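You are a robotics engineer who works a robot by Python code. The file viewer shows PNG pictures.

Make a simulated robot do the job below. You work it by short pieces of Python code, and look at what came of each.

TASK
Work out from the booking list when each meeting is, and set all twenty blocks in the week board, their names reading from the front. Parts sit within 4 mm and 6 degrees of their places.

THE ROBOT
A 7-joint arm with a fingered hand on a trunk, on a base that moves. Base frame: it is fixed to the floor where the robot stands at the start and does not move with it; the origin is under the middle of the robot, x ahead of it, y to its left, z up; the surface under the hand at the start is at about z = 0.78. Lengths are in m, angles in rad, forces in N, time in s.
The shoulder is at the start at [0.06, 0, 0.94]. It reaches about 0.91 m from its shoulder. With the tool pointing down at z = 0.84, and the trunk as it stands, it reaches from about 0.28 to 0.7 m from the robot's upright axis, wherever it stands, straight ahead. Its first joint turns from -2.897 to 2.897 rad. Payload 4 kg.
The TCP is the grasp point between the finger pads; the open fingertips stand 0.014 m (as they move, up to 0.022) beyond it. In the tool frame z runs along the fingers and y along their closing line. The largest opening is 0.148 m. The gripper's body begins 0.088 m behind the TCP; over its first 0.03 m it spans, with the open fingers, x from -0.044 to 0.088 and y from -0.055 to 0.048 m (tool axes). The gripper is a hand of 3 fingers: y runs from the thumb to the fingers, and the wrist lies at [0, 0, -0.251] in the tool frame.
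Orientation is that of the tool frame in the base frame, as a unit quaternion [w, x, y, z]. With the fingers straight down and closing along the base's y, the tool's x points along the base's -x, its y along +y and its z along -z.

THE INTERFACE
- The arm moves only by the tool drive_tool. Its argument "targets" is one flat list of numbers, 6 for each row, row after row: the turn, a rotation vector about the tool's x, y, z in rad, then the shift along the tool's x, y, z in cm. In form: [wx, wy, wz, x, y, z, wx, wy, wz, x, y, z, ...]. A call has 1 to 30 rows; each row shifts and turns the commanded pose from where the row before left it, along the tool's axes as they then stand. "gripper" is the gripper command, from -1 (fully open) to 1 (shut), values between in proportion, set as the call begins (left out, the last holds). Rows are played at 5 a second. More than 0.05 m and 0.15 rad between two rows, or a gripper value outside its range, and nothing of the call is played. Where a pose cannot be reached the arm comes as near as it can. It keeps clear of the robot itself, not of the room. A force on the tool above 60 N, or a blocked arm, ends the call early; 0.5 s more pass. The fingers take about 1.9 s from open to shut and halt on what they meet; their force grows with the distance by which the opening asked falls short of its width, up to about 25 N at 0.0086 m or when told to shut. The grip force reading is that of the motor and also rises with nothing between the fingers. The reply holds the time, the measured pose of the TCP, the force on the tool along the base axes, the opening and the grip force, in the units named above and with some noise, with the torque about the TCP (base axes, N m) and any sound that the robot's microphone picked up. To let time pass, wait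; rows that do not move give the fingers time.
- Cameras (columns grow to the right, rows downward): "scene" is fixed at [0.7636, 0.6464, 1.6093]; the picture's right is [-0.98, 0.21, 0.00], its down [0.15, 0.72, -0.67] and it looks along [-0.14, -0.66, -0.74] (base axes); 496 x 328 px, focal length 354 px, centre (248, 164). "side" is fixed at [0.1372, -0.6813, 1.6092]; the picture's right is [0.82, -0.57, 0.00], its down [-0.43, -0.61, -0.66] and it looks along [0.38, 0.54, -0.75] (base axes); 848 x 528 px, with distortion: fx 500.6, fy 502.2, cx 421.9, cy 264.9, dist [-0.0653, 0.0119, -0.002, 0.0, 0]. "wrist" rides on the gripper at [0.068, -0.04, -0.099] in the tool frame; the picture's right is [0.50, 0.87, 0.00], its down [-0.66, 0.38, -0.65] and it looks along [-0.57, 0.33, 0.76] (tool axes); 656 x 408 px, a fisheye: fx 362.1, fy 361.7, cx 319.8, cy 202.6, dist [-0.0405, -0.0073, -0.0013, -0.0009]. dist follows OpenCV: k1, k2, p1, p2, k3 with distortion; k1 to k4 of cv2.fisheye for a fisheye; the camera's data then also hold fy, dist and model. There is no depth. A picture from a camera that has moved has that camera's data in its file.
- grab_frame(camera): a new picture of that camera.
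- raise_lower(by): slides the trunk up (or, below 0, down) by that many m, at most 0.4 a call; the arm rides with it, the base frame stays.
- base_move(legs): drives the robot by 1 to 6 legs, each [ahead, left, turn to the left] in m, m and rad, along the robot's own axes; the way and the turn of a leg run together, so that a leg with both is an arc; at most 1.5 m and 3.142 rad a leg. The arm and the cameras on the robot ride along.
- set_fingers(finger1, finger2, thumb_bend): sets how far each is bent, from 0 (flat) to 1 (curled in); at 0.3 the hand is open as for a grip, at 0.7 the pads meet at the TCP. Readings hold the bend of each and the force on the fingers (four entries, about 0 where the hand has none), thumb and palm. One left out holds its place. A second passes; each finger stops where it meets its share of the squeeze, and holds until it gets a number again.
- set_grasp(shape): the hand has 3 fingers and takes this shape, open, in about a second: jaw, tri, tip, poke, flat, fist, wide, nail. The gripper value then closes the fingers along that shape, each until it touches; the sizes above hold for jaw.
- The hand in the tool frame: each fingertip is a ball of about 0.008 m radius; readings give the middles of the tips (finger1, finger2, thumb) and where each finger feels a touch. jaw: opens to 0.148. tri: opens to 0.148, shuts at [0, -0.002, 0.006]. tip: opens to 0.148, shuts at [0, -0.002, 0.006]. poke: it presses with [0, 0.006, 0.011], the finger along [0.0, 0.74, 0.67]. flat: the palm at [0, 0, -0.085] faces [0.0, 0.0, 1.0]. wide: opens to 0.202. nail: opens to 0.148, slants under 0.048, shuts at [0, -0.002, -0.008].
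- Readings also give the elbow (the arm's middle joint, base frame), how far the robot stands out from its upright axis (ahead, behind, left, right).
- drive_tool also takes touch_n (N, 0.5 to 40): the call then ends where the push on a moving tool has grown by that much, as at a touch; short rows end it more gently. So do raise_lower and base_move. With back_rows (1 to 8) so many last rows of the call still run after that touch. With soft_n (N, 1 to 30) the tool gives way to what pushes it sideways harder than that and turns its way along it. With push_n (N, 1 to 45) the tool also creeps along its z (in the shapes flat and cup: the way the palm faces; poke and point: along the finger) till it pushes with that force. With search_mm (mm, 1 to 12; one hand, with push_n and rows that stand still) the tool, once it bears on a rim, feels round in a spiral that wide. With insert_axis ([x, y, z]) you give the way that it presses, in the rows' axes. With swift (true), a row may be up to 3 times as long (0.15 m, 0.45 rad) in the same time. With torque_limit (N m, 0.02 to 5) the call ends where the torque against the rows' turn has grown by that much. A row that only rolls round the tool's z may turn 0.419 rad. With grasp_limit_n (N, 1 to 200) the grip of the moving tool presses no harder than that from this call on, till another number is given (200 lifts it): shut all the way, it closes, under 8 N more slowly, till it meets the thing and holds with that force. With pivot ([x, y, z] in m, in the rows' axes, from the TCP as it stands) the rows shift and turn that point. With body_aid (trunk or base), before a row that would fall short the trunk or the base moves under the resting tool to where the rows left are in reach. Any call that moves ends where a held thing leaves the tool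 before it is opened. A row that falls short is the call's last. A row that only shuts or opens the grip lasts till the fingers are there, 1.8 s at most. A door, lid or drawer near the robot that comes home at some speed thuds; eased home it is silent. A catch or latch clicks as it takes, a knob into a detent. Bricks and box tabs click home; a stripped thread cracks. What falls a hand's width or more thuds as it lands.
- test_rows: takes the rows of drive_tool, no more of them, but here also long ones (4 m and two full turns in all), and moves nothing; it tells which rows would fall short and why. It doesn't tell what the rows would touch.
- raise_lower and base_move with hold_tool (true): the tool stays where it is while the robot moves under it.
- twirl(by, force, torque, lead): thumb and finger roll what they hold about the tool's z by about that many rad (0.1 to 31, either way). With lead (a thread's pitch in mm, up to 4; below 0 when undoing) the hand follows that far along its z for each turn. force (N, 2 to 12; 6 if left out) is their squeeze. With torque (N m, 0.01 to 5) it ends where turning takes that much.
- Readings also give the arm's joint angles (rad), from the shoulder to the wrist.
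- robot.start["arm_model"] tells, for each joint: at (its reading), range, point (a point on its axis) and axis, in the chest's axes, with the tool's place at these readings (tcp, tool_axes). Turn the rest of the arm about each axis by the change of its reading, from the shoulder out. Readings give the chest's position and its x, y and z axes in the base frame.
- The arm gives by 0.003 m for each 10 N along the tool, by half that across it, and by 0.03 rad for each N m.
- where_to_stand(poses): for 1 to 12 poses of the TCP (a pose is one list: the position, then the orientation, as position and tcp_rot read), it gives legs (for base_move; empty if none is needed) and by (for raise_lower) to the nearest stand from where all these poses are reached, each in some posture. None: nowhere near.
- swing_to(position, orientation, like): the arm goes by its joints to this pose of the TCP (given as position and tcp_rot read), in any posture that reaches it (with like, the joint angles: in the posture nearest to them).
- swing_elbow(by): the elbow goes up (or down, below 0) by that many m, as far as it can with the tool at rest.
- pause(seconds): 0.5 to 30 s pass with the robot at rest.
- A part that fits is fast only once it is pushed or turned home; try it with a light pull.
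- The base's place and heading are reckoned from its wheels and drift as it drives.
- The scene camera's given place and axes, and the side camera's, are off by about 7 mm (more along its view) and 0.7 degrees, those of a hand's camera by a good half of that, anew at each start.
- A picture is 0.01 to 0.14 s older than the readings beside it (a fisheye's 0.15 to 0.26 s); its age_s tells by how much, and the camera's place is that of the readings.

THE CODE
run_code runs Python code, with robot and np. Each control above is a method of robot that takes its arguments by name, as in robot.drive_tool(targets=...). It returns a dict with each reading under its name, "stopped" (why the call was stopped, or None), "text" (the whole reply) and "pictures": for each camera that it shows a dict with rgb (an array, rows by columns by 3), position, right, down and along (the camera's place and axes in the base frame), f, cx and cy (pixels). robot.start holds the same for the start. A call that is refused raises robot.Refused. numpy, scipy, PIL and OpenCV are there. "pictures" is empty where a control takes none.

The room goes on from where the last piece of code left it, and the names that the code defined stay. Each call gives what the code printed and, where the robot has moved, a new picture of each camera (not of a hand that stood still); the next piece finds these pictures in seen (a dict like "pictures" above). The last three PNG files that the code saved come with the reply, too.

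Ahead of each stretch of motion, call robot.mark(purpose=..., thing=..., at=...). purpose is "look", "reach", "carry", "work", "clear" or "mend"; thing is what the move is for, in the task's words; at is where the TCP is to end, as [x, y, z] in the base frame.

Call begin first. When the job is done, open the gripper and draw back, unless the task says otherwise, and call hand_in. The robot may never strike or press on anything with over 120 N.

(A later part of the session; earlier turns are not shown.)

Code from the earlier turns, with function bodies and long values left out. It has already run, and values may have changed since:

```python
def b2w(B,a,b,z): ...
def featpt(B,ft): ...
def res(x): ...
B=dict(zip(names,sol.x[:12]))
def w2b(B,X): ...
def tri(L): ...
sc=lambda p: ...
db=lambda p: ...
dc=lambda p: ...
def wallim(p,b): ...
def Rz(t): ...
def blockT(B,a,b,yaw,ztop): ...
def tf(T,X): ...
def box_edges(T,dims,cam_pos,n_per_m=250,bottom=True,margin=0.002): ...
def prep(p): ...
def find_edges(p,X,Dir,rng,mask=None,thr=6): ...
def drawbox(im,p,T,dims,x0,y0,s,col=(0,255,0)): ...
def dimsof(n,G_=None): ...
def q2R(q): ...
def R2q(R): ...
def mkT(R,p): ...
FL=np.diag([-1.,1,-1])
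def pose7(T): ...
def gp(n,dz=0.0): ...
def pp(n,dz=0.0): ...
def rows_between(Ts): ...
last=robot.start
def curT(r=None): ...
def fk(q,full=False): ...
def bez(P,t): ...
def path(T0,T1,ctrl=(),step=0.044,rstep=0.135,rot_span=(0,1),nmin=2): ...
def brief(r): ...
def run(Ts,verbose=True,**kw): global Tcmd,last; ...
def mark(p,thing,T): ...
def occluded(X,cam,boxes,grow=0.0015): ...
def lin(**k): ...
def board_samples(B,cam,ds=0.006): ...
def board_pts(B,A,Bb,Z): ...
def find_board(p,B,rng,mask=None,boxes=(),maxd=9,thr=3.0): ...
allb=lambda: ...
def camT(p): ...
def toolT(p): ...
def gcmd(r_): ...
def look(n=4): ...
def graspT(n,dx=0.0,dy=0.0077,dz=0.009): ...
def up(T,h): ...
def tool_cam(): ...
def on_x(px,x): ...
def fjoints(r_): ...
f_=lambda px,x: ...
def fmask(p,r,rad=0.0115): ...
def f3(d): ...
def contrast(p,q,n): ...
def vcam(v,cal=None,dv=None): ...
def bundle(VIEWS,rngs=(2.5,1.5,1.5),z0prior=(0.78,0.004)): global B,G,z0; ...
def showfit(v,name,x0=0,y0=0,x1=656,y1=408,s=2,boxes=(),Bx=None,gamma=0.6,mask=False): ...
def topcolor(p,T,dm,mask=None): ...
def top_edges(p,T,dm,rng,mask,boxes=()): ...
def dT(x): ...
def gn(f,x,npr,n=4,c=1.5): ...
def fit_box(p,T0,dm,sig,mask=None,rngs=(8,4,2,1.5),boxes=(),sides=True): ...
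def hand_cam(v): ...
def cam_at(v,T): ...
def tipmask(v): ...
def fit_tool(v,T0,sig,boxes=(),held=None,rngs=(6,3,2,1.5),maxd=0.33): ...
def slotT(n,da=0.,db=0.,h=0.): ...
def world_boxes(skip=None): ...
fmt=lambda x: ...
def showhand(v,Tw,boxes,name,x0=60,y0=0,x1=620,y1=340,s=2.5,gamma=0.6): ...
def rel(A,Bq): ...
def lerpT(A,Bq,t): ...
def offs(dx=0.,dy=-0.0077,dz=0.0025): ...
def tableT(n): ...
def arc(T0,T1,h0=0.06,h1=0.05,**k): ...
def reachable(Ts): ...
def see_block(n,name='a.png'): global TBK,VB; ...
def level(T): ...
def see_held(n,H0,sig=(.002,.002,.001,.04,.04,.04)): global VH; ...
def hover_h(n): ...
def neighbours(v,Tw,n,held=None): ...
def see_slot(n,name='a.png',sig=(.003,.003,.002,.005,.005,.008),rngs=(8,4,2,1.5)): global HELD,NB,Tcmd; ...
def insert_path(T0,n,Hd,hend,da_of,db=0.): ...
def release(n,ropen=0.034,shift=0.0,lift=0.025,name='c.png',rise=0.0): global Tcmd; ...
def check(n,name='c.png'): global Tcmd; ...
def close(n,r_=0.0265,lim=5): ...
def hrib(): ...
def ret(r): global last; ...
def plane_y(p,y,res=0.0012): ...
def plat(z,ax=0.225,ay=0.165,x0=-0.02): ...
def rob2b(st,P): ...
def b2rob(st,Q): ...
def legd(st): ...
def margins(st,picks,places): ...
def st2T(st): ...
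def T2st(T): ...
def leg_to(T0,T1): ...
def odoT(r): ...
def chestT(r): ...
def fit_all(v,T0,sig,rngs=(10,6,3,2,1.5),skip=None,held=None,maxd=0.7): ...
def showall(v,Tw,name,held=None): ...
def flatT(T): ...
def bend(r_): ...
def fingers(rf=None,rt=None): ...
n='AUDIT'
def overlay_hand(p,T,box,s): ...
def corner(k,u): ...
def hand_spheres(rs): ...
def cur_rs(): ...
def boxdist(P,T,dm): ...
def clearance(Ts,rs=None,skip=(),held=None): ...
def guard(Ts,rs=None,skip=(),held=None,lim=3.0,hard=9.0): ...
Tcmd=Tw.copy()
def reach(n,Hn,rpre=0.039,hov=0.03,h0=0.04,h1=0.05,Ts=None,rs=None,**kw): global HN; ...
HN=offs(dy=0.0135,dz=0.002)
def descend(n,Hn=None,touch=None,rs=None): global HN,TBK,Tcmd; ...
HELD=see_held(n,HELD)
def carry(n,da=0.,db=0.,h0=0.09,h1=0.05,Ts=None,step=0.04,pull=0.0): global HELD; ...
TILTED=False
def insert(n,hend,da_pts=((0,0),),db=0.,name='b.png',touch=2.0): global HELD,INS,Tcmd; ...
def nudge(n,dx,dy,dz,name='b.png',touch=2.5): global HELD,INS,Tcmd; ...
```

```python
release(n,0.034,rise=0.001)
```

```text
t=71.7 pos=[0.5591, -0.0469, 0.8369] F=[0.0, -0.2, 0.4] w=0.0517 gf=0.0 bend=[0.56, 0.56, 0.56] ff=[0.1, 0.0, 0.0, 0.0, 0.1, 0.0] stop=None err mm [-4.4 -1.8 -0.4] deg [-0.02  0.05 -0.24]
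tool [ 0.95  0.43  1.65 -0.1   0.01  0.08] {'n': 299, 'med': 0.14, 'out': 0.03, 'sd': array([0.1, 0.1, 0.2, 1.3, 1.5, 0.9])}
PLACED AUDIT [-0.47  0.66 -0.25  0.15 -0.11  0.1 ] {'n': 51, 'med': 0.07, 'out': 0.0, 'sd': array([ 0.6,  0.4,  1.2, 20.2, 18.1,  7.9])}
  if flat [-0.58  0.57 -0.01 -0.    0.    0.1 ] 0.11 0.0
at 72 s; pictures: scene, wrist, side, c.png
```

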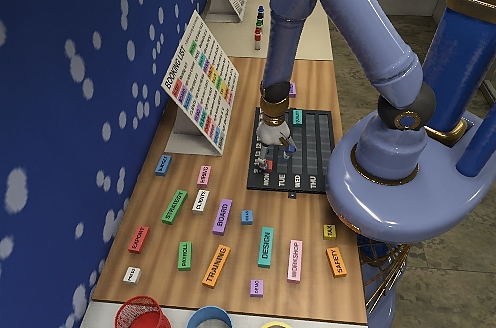

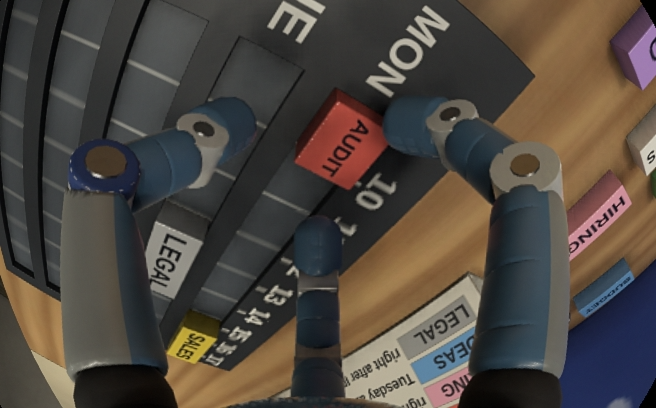

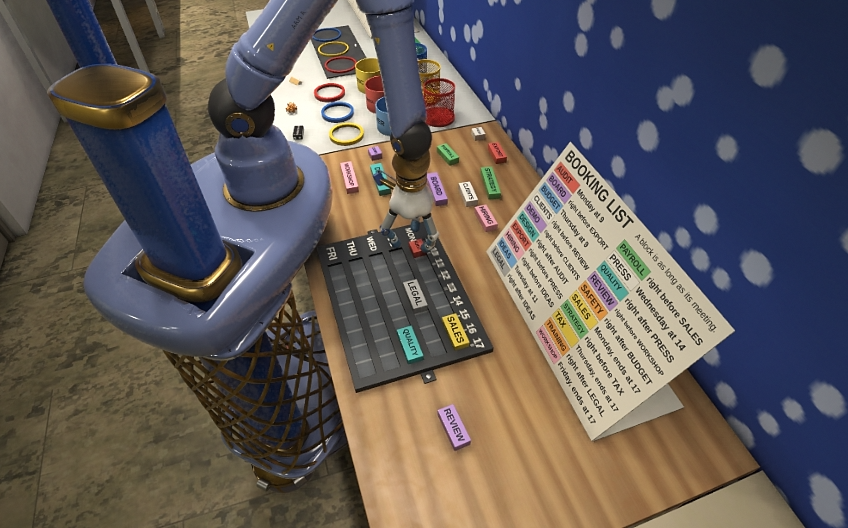

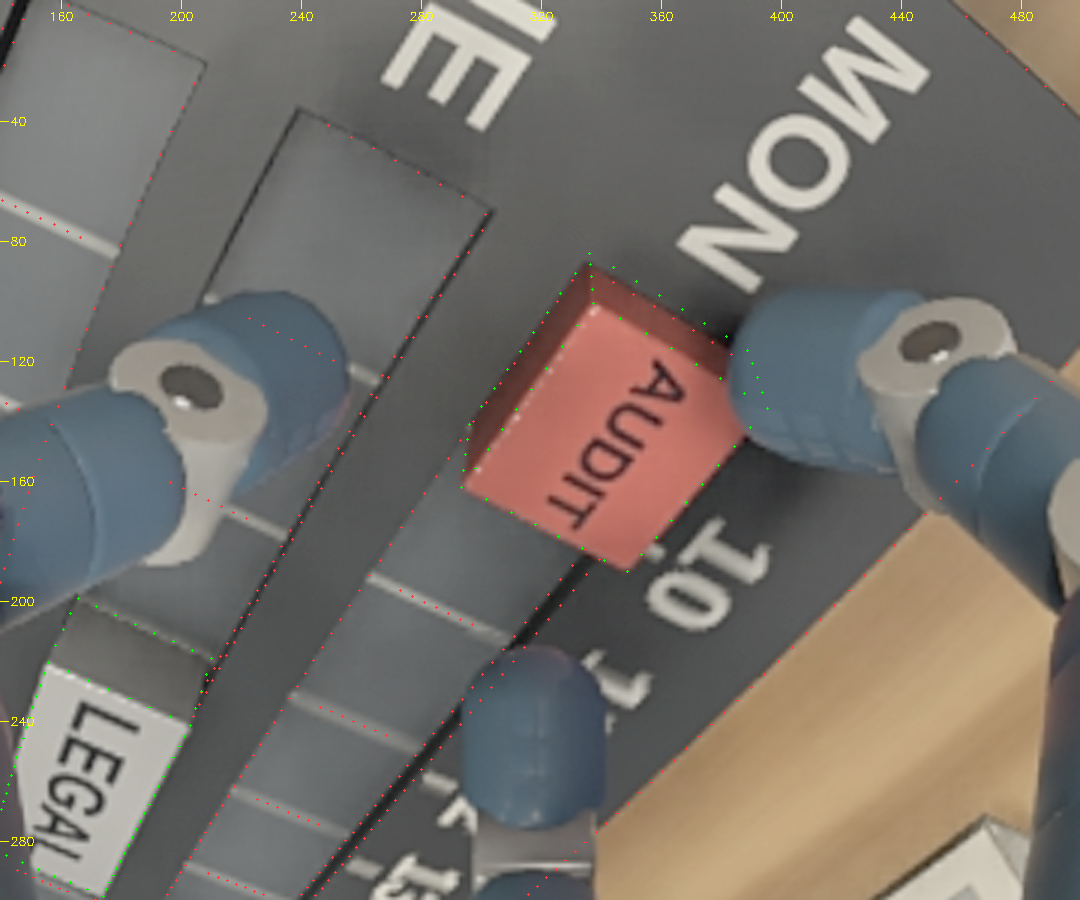

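```python
n='DESIGN'; HELD=None; reach(n,offs(dz=0.002));
```

```text
at grasp [-0.2516  0.0193  0.8005] {'DESIGN': 3.4, 'WORKSHOP': 12.3, 'IDEAS': 19.1, 'wall': 351.3}
clearance {'DESIGN': 19.8, 'AUDIT': 21.3, 'wall': 351.3}
t=74.2 pos=[0.6426, 0.2079, 0.8318] F=[0.5, -0.1, -1.0] w=0.0610 gf=0.0 bend=[0.53, 0.53, 0.53] ff=[0.0, 0.1, 0.0, 0.0, 0.0, 0.1] stop=None err mm [-5.4 -2.9  1.3] deg [ 0.15  0.39 -0.42]
seen DESIGN [-1.41  2.22 -1.23 -0.08 -0.07 -0.27] {'n': 167, 'med': 0.1, 'out': 0.0, 'sd': array([0.1, 0.1, 0.3, 4.1, 3.9, 1.7])}
at 74 s; pictures: scene, wrist, side, a.png
```

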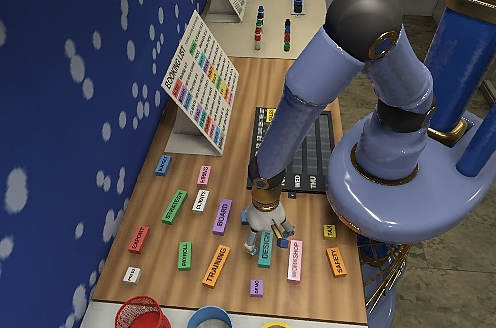

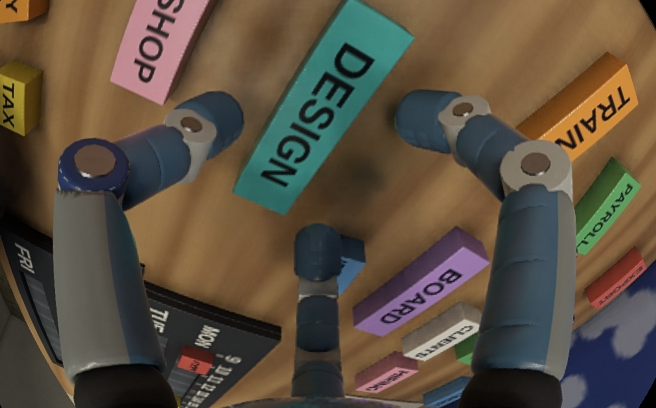

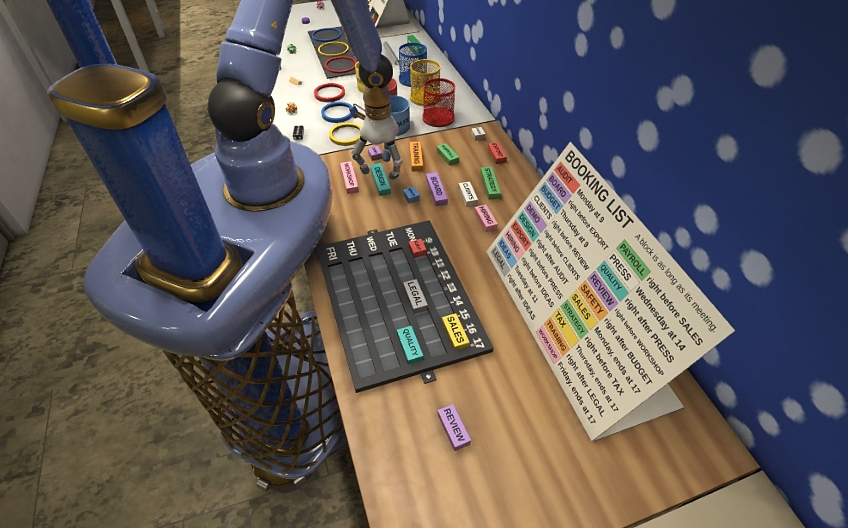

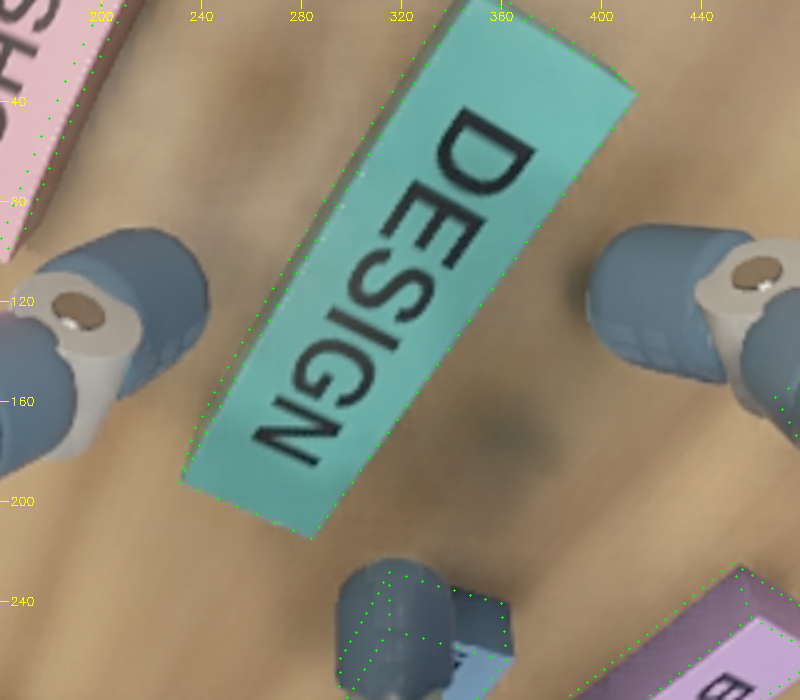

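```python
x=descend(n); close(n); HELD=None; carry(n,da=0.0006)
```

```text
clearance {'WORKSHOP': 12.1, 'IDEAS': 18.9, 'wall': 351.3}
t=75.4 pos=[0.6463, 0.2081, 0.8023] F=[1.6, 0.5, 0.1] w=0.0610 gf=0.1 bend=[0.53, 0.53, 0.53] ff=[0.0, 0.0, 0.0, 0.1, 0.1, 0.0] stop=None err mm [-1.7 -2.7  1.8] deg [ 0.15  0.39 -0.14]
before closing [ 0.28 -1.62 -1.11 -0.07 -0.02  0.23] {'n': 179, 'med': 0.1, 'out': 0.0, 'sd': array([0.1, 0.1, 0.2, 4.2, 3.2, 1.4])}
t=76.9 pos=[0.6459, 0.2079, 0.8023] F=[0.7, 0.4, 0.1] w=0.0408 gf=5.4 bend=[0.61, 0.61, 0.59] ff=[2.3, 2.0, 0.0, 0.0, 4.4, 0.0] stop=None err mm [-2.1 -2.9  1.8] deg [ 0.31  0.36 -0.14]
tips [[0.0222, 0.0143, 0.0052], [-0.0212, 0.014, 0.0041], [0.0004, -0.0291, 0.0056]] touch [[0.022, 0.0066, 0.0052], [-0.0206, 0.0073, 0.005], [0.0, -0.0232, 0.0055]]
held [-0.51 -0.75  0.01  1.12 -1.11 -0.17] {'n': 124, 'med': 0.17, 'out': 0.0, 'sd': array([0.1, 0.1, 0.3, 6.6, 4.6, 1.6])} z 0.002
clearance {'AUDIT': 5.9, 'board': 16.8, 'LEGAL': 18.6, 'WORKSHOP': 21.8, 'IDEAS': 29.5, 'wall': 339.1}
t=79.8 pos=[0.5597, -0.1245, 0.8338] F=[-0.3, -0.5, -0.7] w=0.0404 gf=4.6 bend=[0.62, 0.62, 0.58] ff=[2.1, 2.6, 0.0, 0.0, 4.8, 0.1] stop=None err mm [-2.3 -2.9  0.9] deg [ 0.3   0.37 -0.14]
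tips [[0.0208, 0.0133, 0.0053], [-0.0199, 0.0134, 0.0052], [0.0004, -0.0291, 0.0056]] touch [[0.0209, 0.0066, 0.0049], [-0.021, 0.0076, 0.005], [-0.0006, -0.0224, 0.0053]] [1.079, 0.674, -0.358, 2.238, 0.695, 0.347, -1.19] [0.2789, 0.1069, 1.1375]
held [ 0.78 -0.61 -0.41  0.04  1.25  0.46] {'n': 133, 'med': 0.12, 'out': 0.02, 'sd': array([0.1, 0.1, 0.2, 7. , 4.3, 1.5])} z 0.0024
tool [ 0.37  1.84 -1.24  0.48  0.29  0.05] {'n': 225, 'med': 0.12, 'out': 0.0, 'sd': array([0.2, 0.1, 0.2, 1.7, 1.4, 1. ])}
block in slot frame [ 1.    1.22 25.91  0.68  0.42  0.25]
  neighbour AUDIT [-0.71  0.44 -0.02 -0.    0.    0.12] was [-0.58  0.57] n 16 sd [0.1 0.2]
at 80 s; pictures: scene, wrist, side, a.png
```

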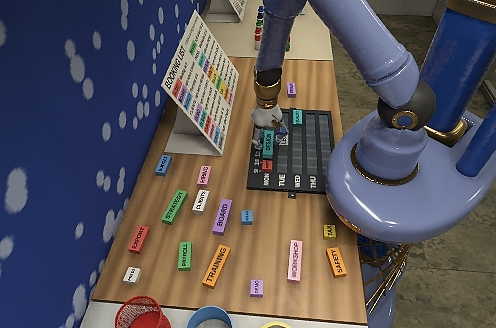

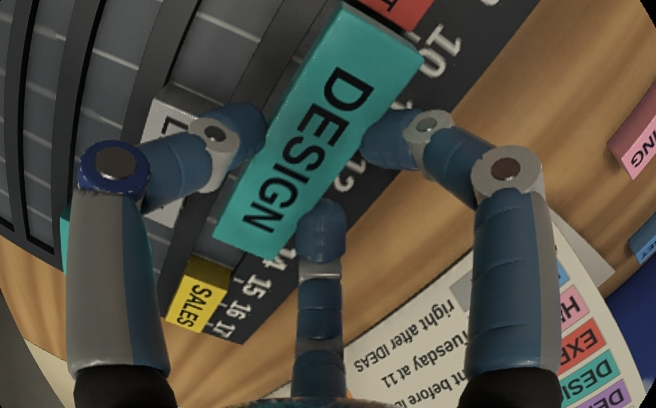

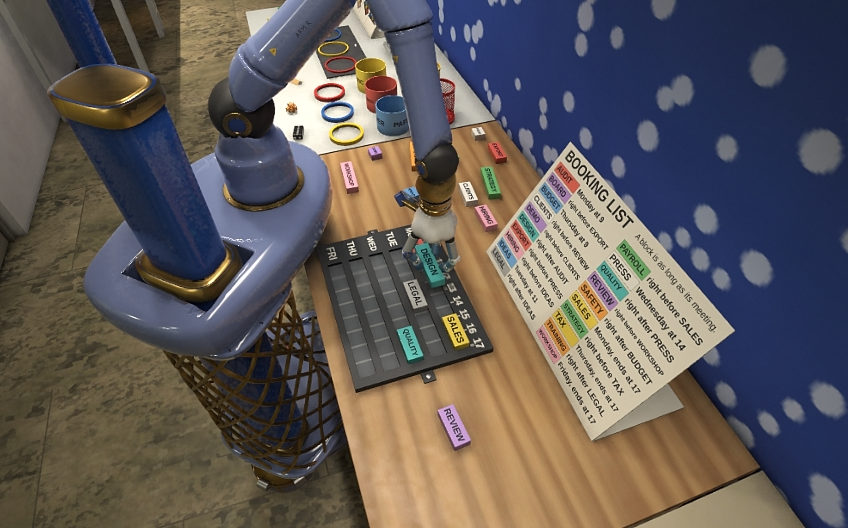

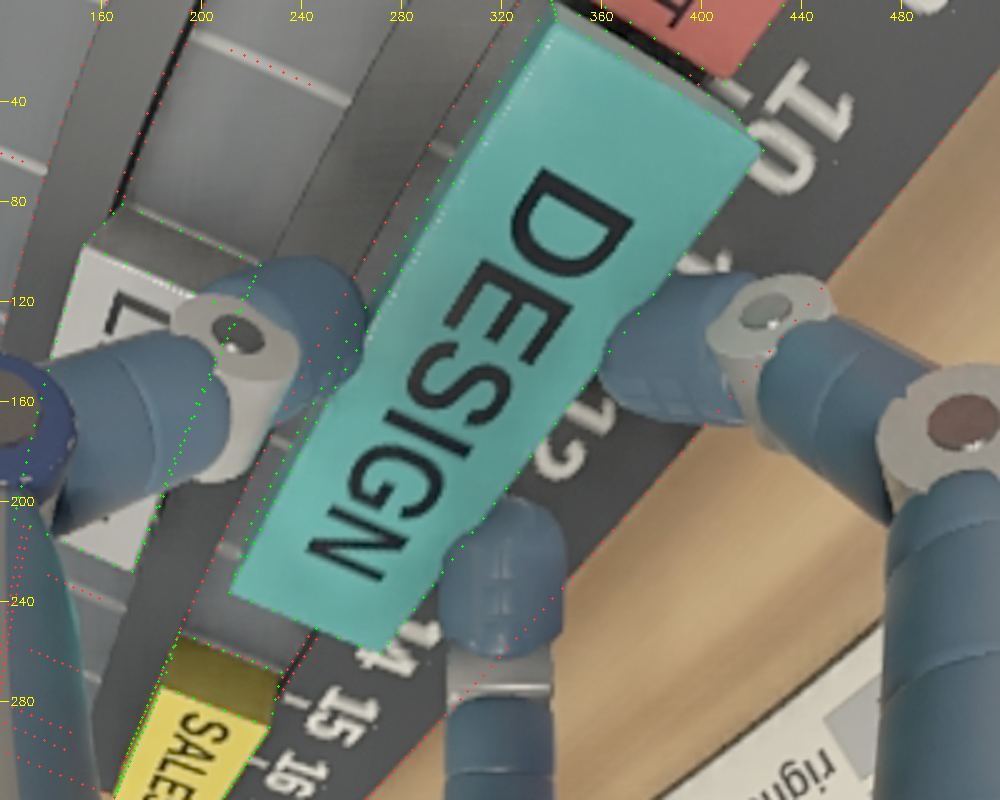

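```python
insert(n,hrib(),[(17,0.6),(10,-1.5)],db=-0.0003)
```

```text
t=82.6 pos=[0.5592, -0.1213, 0.8089] F=[-1.4, -0.2, 0.6] w=0.0404 gf=4.8 bend=[0.62, 0.62, 0.58] ff=[1.9, 2.7, 0.1, 0.0, 4.5, 0.0] stop=stopped in row 10: the force on the tool changed by as much as was asked; the commanded pose now lies on the row's line, as far along as the tool got err mm [-4.5 -2.2 -0.3] deg [-0.22 -0.16  0.17]
touch [[0.0198, 0.0068, 0.0056], [-0.0201, 0.008, 0.0057], [-0.0001, -0.023, 0.0048]]
held [ 0.29  0.25  0.15 -0.44  0.26 -0.24] {'n': 101, 'med': 0.1, 'out': 0.0, 'sd': array([ 0.1,  0.1,  0.4, 13.6,  5.5,  1.8])}
tool [ 0.03 -0.03  0.96 -0.27 -0.23 -0.26] {'n': 204, 'med': 0.13, 'out': 0.0, 'sd': array([0.2, 0.1, 0.1, 1.5, 1.1, 0.9])}
block in slot frame [-1.2   0.51  0.29 -0.17  0.04  0.03]
at 83 s; pictures: scene, wrist, side, b.png
```

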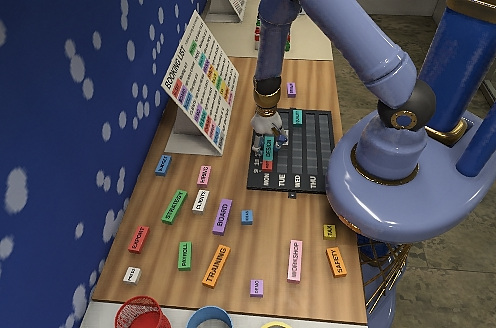

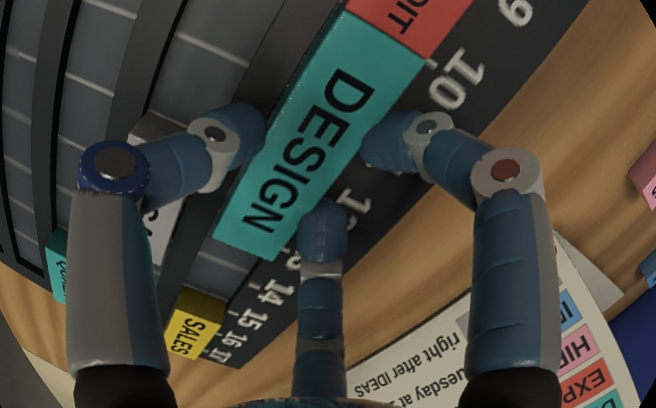

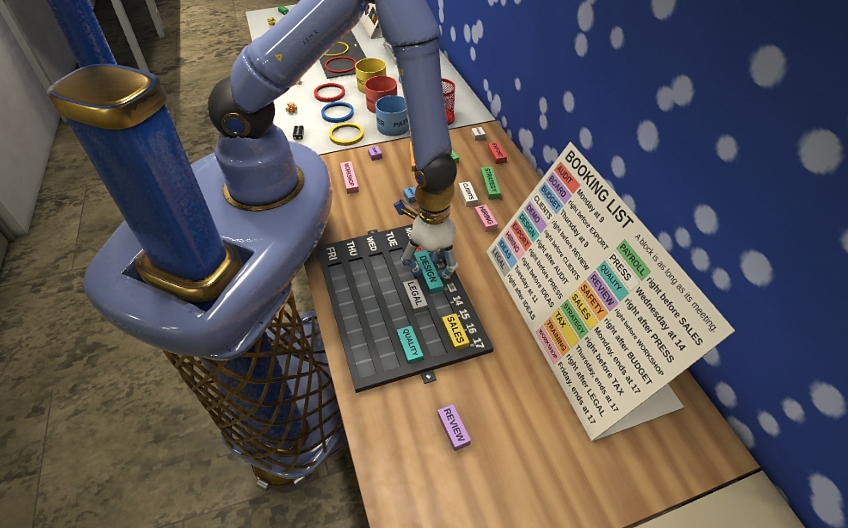

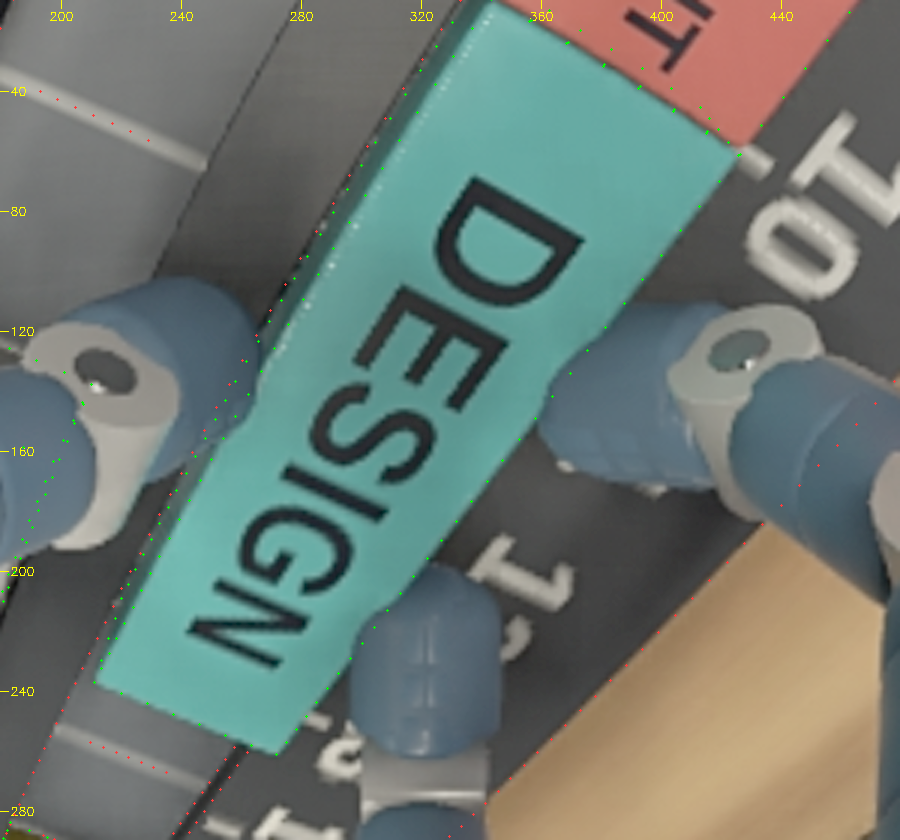

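```python
release(n,0.034)
n='PAYROLL'; HELD=None; reach(n,offs(dx=0.007,dz=0.002));
```

```text
t=84.7 pos=[0.5575, -0.1224, 0.8342] F=[0.5, 0.0, -0.1] w=0.0529 gf=0.0 bend=[0.57, 0.56, 0.56] ff=[0.0, 0.1, 0.1, 0.0, 0.1, 0.0] stop=None err mm [-6.2 -3.3  0.9] deg [-0.02 -0.04 -0.09]
tool [ 0.61  0.01  1.67 -0.13  0.   -0.02] {'n': 231, 'med': 0.13, 'out': 0.0, 'sd': array([0.2, 0.1, 0.2, 1.6, 1.3, 0.9])}
PLACED DESIGN [-1.02  0.17 -0.01 -0.15 -0.06 -0.1 ] {'n': 118, 'med': 0.08, 'out': 0.0, 'sd': array([ 0.1,  0.1,  0.5, 17.9,  7.5,  2.1])}
  if flat [-1.02  0.16  0.   -0.   -0.01 -0.09] 0.08 0.0
  neighbour AUDIT [-0.58  0.42 -0.02 -0.    0.    0.09] was [-0.58  0.57] n 9 sd [1.  0.2]
at grasp [-0.2896 -0.1839  0.8005] {'PAYROLL': 3.4, 'TRAINING': 27.8, 'wall': 142.9}
clearance {'DESIGN': 18.3, 'PAYROLL': 19.8, 'AUDIT': 22.9, 'LEGAL': 24.0, 'board': 25.3, 'wall': 142.9}
t=87.8 pos=[0.8527, 0.1852, 0.833] F=[1.3, -0.2, -0.5] w=0.0632 gf=0.0 bend=[0.53, 0.53, 0.53] ff=[0.0, 0.0, 0.1, 0.0, 0.0, 0.0] stop=None err mm [-1.  -4.3  2.5] deg [-0.08  0.09 -0.8 ]
seen PAYROLL [ 0.09 -2.15 -2.71 -0.12  0.04  0.7 ] {'n': 106, 'med': 0.14, 'out': 0.0, 'sd': array([0.1, 0.1, 0.3, 4.7, 4.2, 3. ])}
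at 88 s; pictures: scene, wrist, side, c.png, a.png
```

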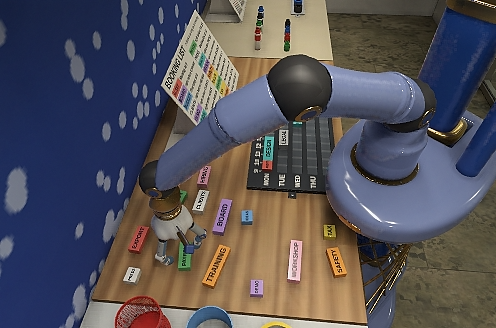

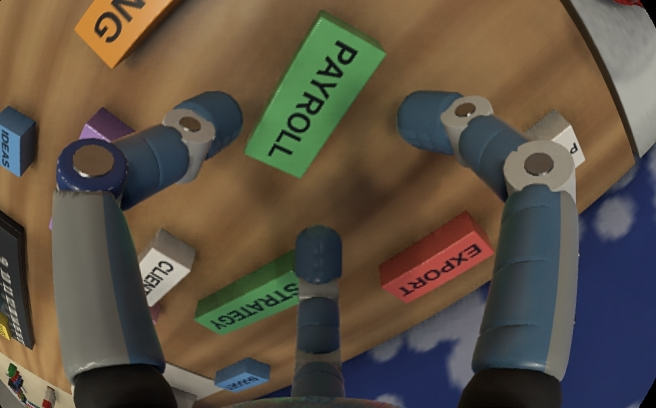

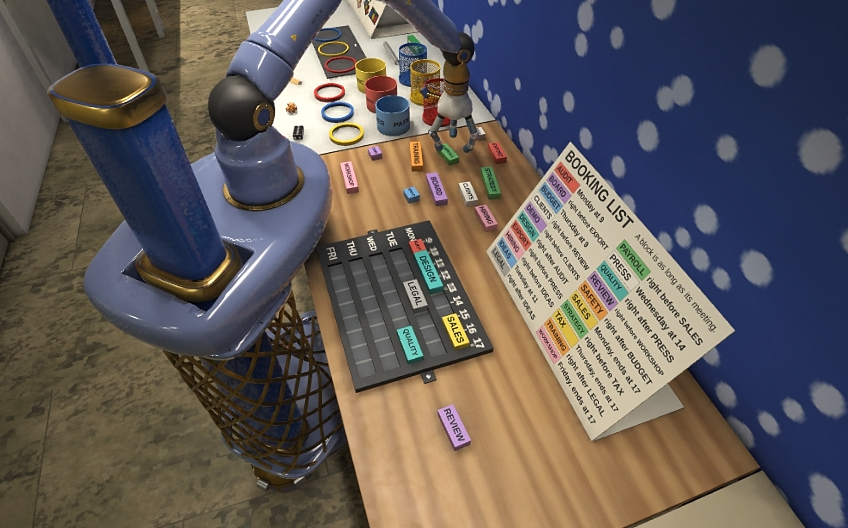

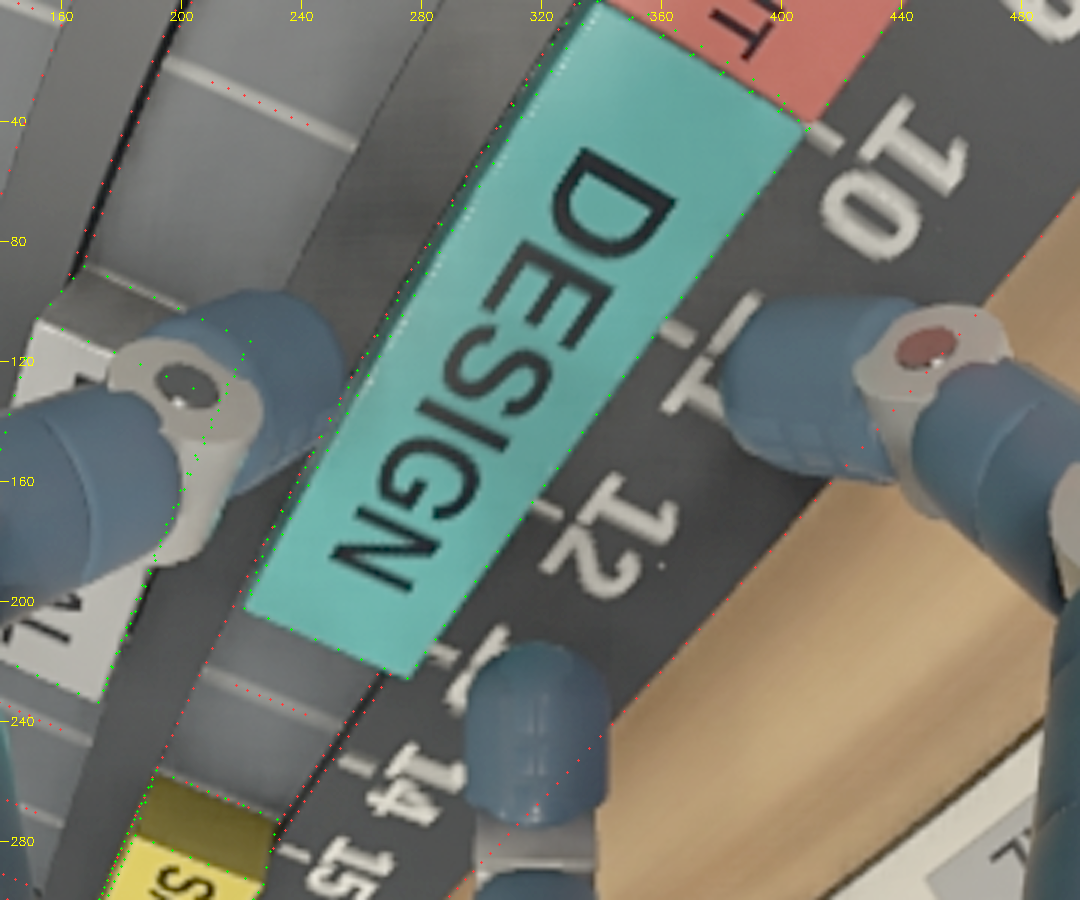

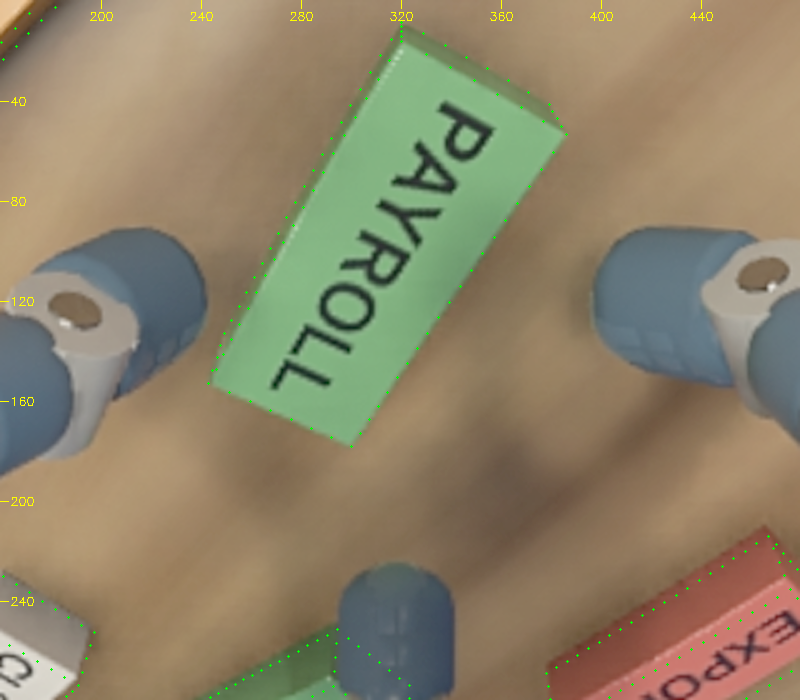

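```python
def grip(n,touch=None,rs=None,shut=True):
    global HELD
    x=descend(n,touch=touch,rs=rs)
    if x[2]>0.0016 or x[2]<-0.0014:
        print('depth off, correcting',x[2]); run([Tcmd,up(Tcmd,x[2]+(0.0008 if x[2]>0 else 0))])
    HELD=None
    if shut: close(n)
grip(n); carry(n,da=-0.0007)
```

```text
clearance {'TRAINING': 28.5, 'wall': 141.0}
t=88.8 pos=[0.8485, 0.1839, 0.8011] F=[-0.3, 0.2, 0.6] w=0.0632 gf=0.1 bend=[0.53, 0.53, 0.53] ff=[0.0, 0.0, 0.0, 0.1, 0.0, 0.0] stop=None err mm [-5.2 -5.6  0.6] deg [ 0.09  0.08 -0.52]
before closing [-1.81 -0.1  -2.37 -0.17 -0.01 -0.15] {'n': 135, 'med': 0.1, 'out': 0.0, 'sd': array([0.1, 0.1, 0.2, 4.4, 4. , 2.3])}
depth off, correcting -0.002368920663374666
t=89.4 pos=[0.8475, 0.1847, 0.7974] F=[0.0, -0.2, 0.5] w=0.0632 gf=0.1 bend=[0.53, 0.53, 0.53] ff=[0.0, 0.1, 0.1, 0.0, 0.0, 0.0] stop=None err mm [-6.2 -4.8 -0.7] deg [ 0.09  0.08 -0.6 ]
t=90.5 pos=[0.8475, 0.1847, 0.7974] F=[0.4, -0.5, 1.0] w=0.0417 gf=5.0 bend=[0.61, 0.61, 0.59] ff=[2.1, 2.0, 0.0, 0.1, 4.2, 0.0] stop=None err mm [-6.2 -4.8 -0.7] deg [ 0.09  0.08 -0.6 ]
tips [[0.0212, 0.0139, 0.0041], [-0.0214, 0.0139, 0.0049], [-0.0006, -0.0287, 0.0063]] touch [[0.0221, 0.0078, 0.006], [-0.0214, 0.0073, 0.0047], [0.0002, -0.0216, 0.0059]]
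held [-1.23 -0.14  3.2   0.22 -0.42 -0.72] {'n': 92, 'med': 0.17, 'out': 0.0, 'sd': array([0.1, 0.1, 0.3, 8.1, 6.3, 2.8])} z -0.0012
clearance {'DESIGN': 6.5, 'SALES': 6.9, 'LEGAL': 13.4, 'board': 17.8, 'wall': 145.5}
t=94.3 pos=[0.5251, -0.2164, 0.8308] F=[-0.1, 0.0, -0.1] w=0.0412 gf=4.8 bend=[0.61, 0.61, 0.58] ff=[2.7, 2.9, 0.0, 0.1, 5.6, 0.1] stop=None err mm [-8.9 -2.6  1.1] deg [-0.21  0.28 -0.3 ]
tips [[0.0222, 0.0134, 0.0041], [-0.0208, 0.0121, 0.0048], [0.0001, -0.0292, 0.0065]] touch [[0.0224, 0.0063, 0.0053], [-0.0219, 0.0061, 0.0047], [-0.0004, -0.0228, 0.0059]] [1.265, 0.768, -0.405, 2.039, 0.648, 0.463, -1.323] [0.2789, 0.1071, 1.1379]
held [ 0.01 -0.75  0.05  0.02 -0.48 -0.12] {'n': 92, 'med': 0.12, 'out': 0.01, 'sd': array([0.1, 0.1, 0.3, 7.7, 6.6, 2.8])} z -0.0013
tool [-1.   -2.36 -0.26  0.21 -0.21  0.18] {'n': 135, 'med': 0.11, 'out': 0.0, 'sd': array([0.4, 0.2, 0.2, 2. , 2. , 2.1])}
block in slot frame [ 0.27 -3.08 25.31  0.02 -1.12 -1.02]
  neighbour SALES [-0.04 -0.27  0.17  0.01 -0.04 -0.23] was [-0.38 -0.26] n 58 sd [0.4 0.1]
  neighbour DESIGN [-1.2   0.26  0.01 -0.   -0.01 -0.12] was [-1.02  0.16] n 31 sd [0.1 0.3]
at 94 s; pictures: scene, wrist, side, a.png
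```

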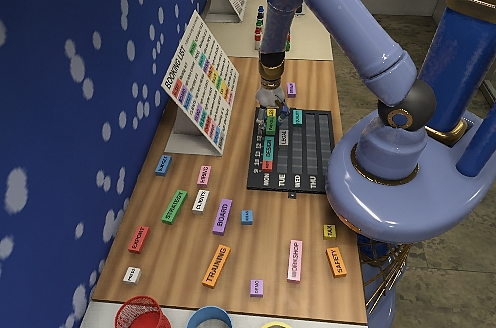

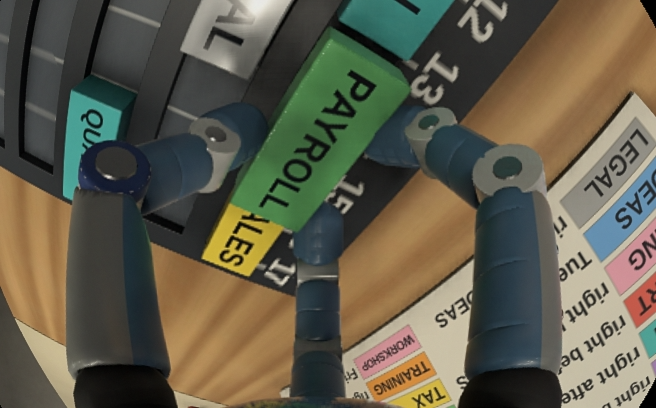

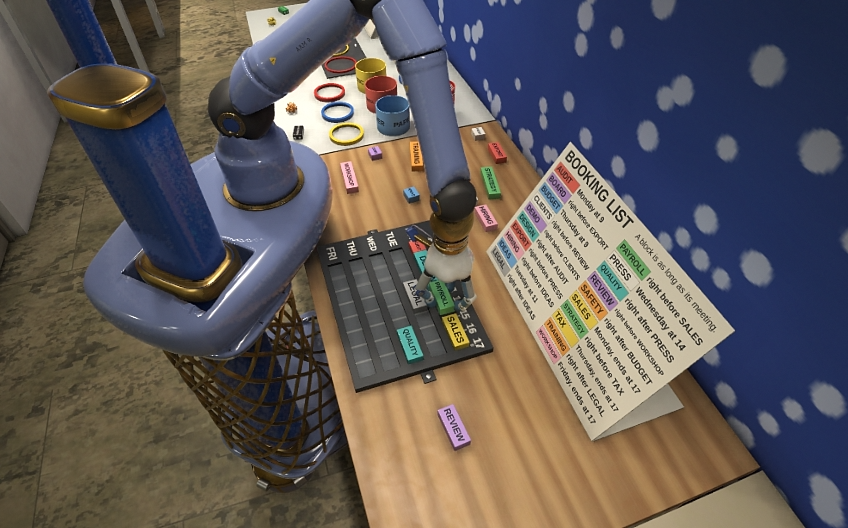

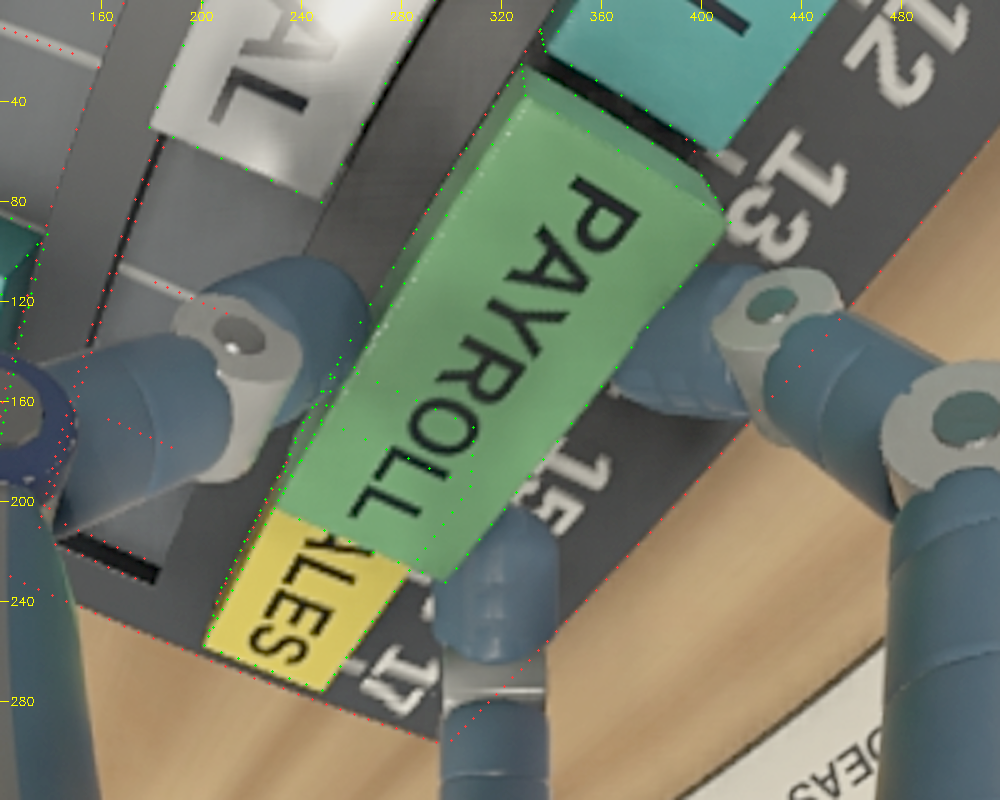

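```python
print(VH['p']['age_s'])
r=robot.pause(seconds=0.5); ret(r)
see_slot(n)
```

```text
0.19
t=94.8 pos=[0.5253, -0.2163, 0.8308] F=[0.2, 0.4, -1.4] w=0.0412 gf=5.6 bend=[0.61, 0.61, 0.58] ff=[2.7, 3.0, 0.1, 0.0, 5.6, 0.1] stop=None [0.2777, 0.1087, 0.544] [0.2789, 0.107, 1.1379] [0.261, 0.33, 0.321, 0.47] [1.265, 0.766, -0.405, 2.039, 0.648, 0.461, -1.321]
held [ 0.   -0.01  0.06 -0.01  0.1  -0.  ] {'n': 92, 'med': 0.1, 'out': 0.01, 'sd': array([0.1, 0.1, 0.3, 7.7, 6.6, 2.9])} z -0.0013
tool [ 0.52  0.13 -0.24 -0.03 -0.1   0.05] {'n': 133, 'med': 0.11, 'out': 0.0, 'sd': array([0.4, 0.2, 0.2, 1.9, 1.9, 2. ])}
block in slot frame [-0.26 -2.95 25.59  0.04 -1.12 -1.07]
  neighbour SALES [ 0.01 -0.34  0.18  0.01 -0.04 -0.25] was [-0.38 -0.26] n 58 sd [0.4 0.1]
  neighbour DESIGN [-1.14  0.26  0.01 -0.   -0.01 -0.12] was [-1.02  0.16] n 31 sd [0.1 0.3]
at 95 s; pictures: scene, wrist, side, a.png
```

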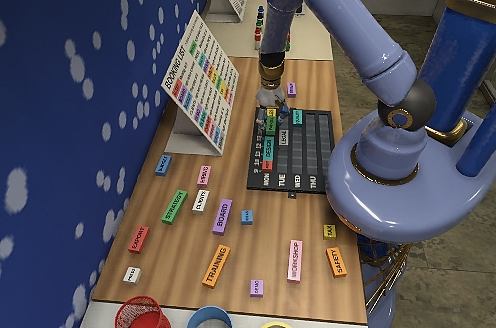

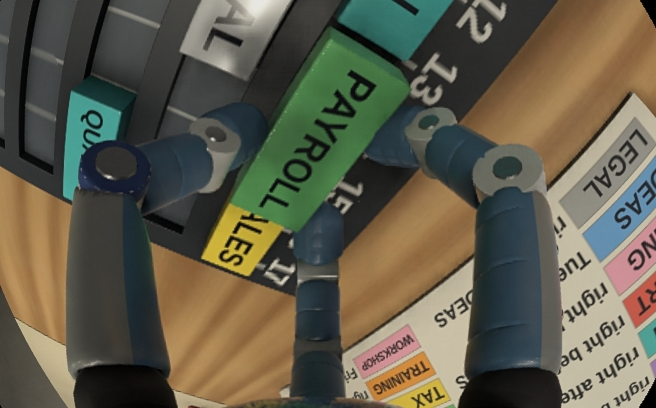

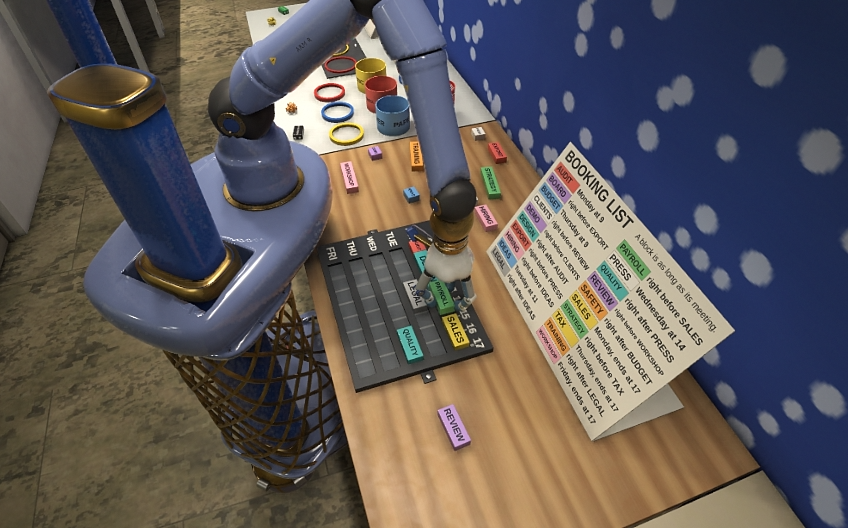

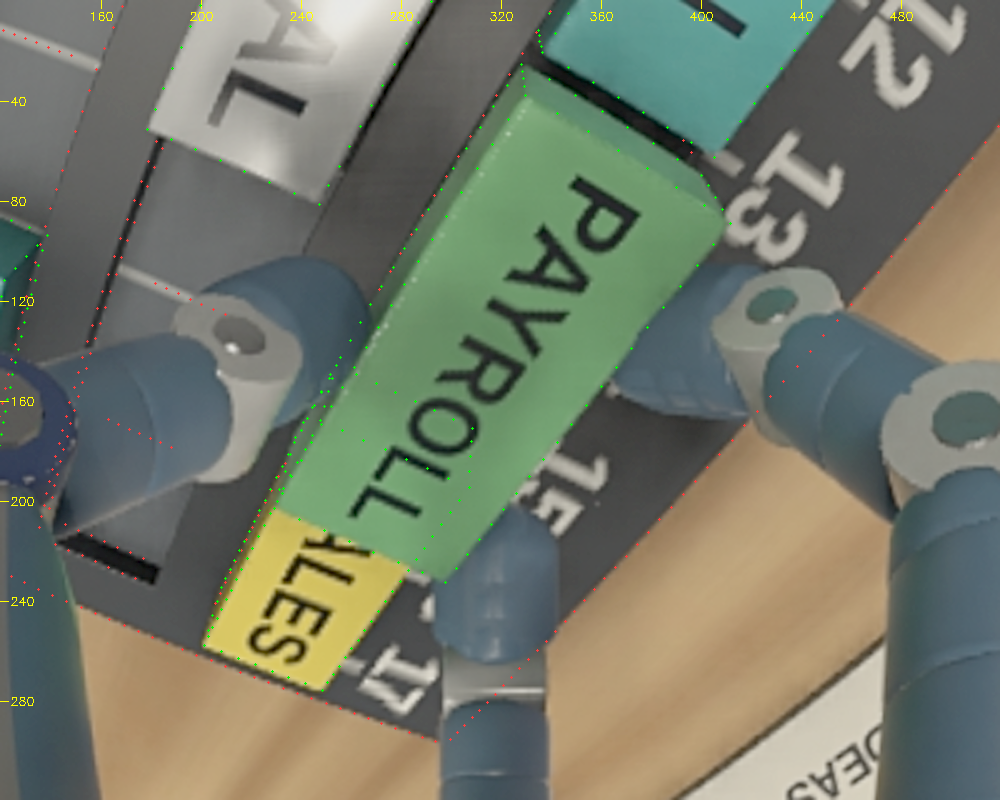

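```python
_run=run
def run(Ts,verbose=True,settle=3,**kw):
    Ts=list(Ts); k=min(settle,31-len(Ts))
    if np.allclose(Ts[0],Ts[-1]): k=0
    return _run(Ts+[Ts[-1]]*k,verbose,**kw)
insert(n,hrib(),[(0,-0.7)],db=-0.0003)
```

```text
t=97.1 pos=[0.5304, -0.217, 0.8097] F=[0.8, 0.7, 0.4] w=0.0411 gf=5.3 bend=[0.61, 0.61, 0.58] ff=[2.6, 3.0, 0.0, 0.0, 5.9, 0.0] stop=None err mm [-4.7 -3.   0.4] deg [ 0.31  0.02 -0.41]
touch [[0.0217, 0.0076, 0.0054], [-0.0229, 0.0058, 0.0049], [0.0002, -0.0232, 0.0055]]
held [-0.05 -0.17 -0.01 -0.06 -0.02  0.18] {'n': 65, 'med': 0.07, 'out': 0.0, 'sd': array([ 0.2,  0.1,  0.4, 14.2,  8.2,  3. ])}
tool [-0.44  0.29  0.55  0.09  0.21  0.23] {'n': 94, 'med': 0.1, 'out': 0.0, 'sd': array([0.3, 0.2, 0.2, 2.1, 1.8, 2.2])}
block in slot frame [-0.35  0.46  4.32 -0.16  0.19 -0.05]
at 97 s; pictures: scene, wrist, side, b.png
```

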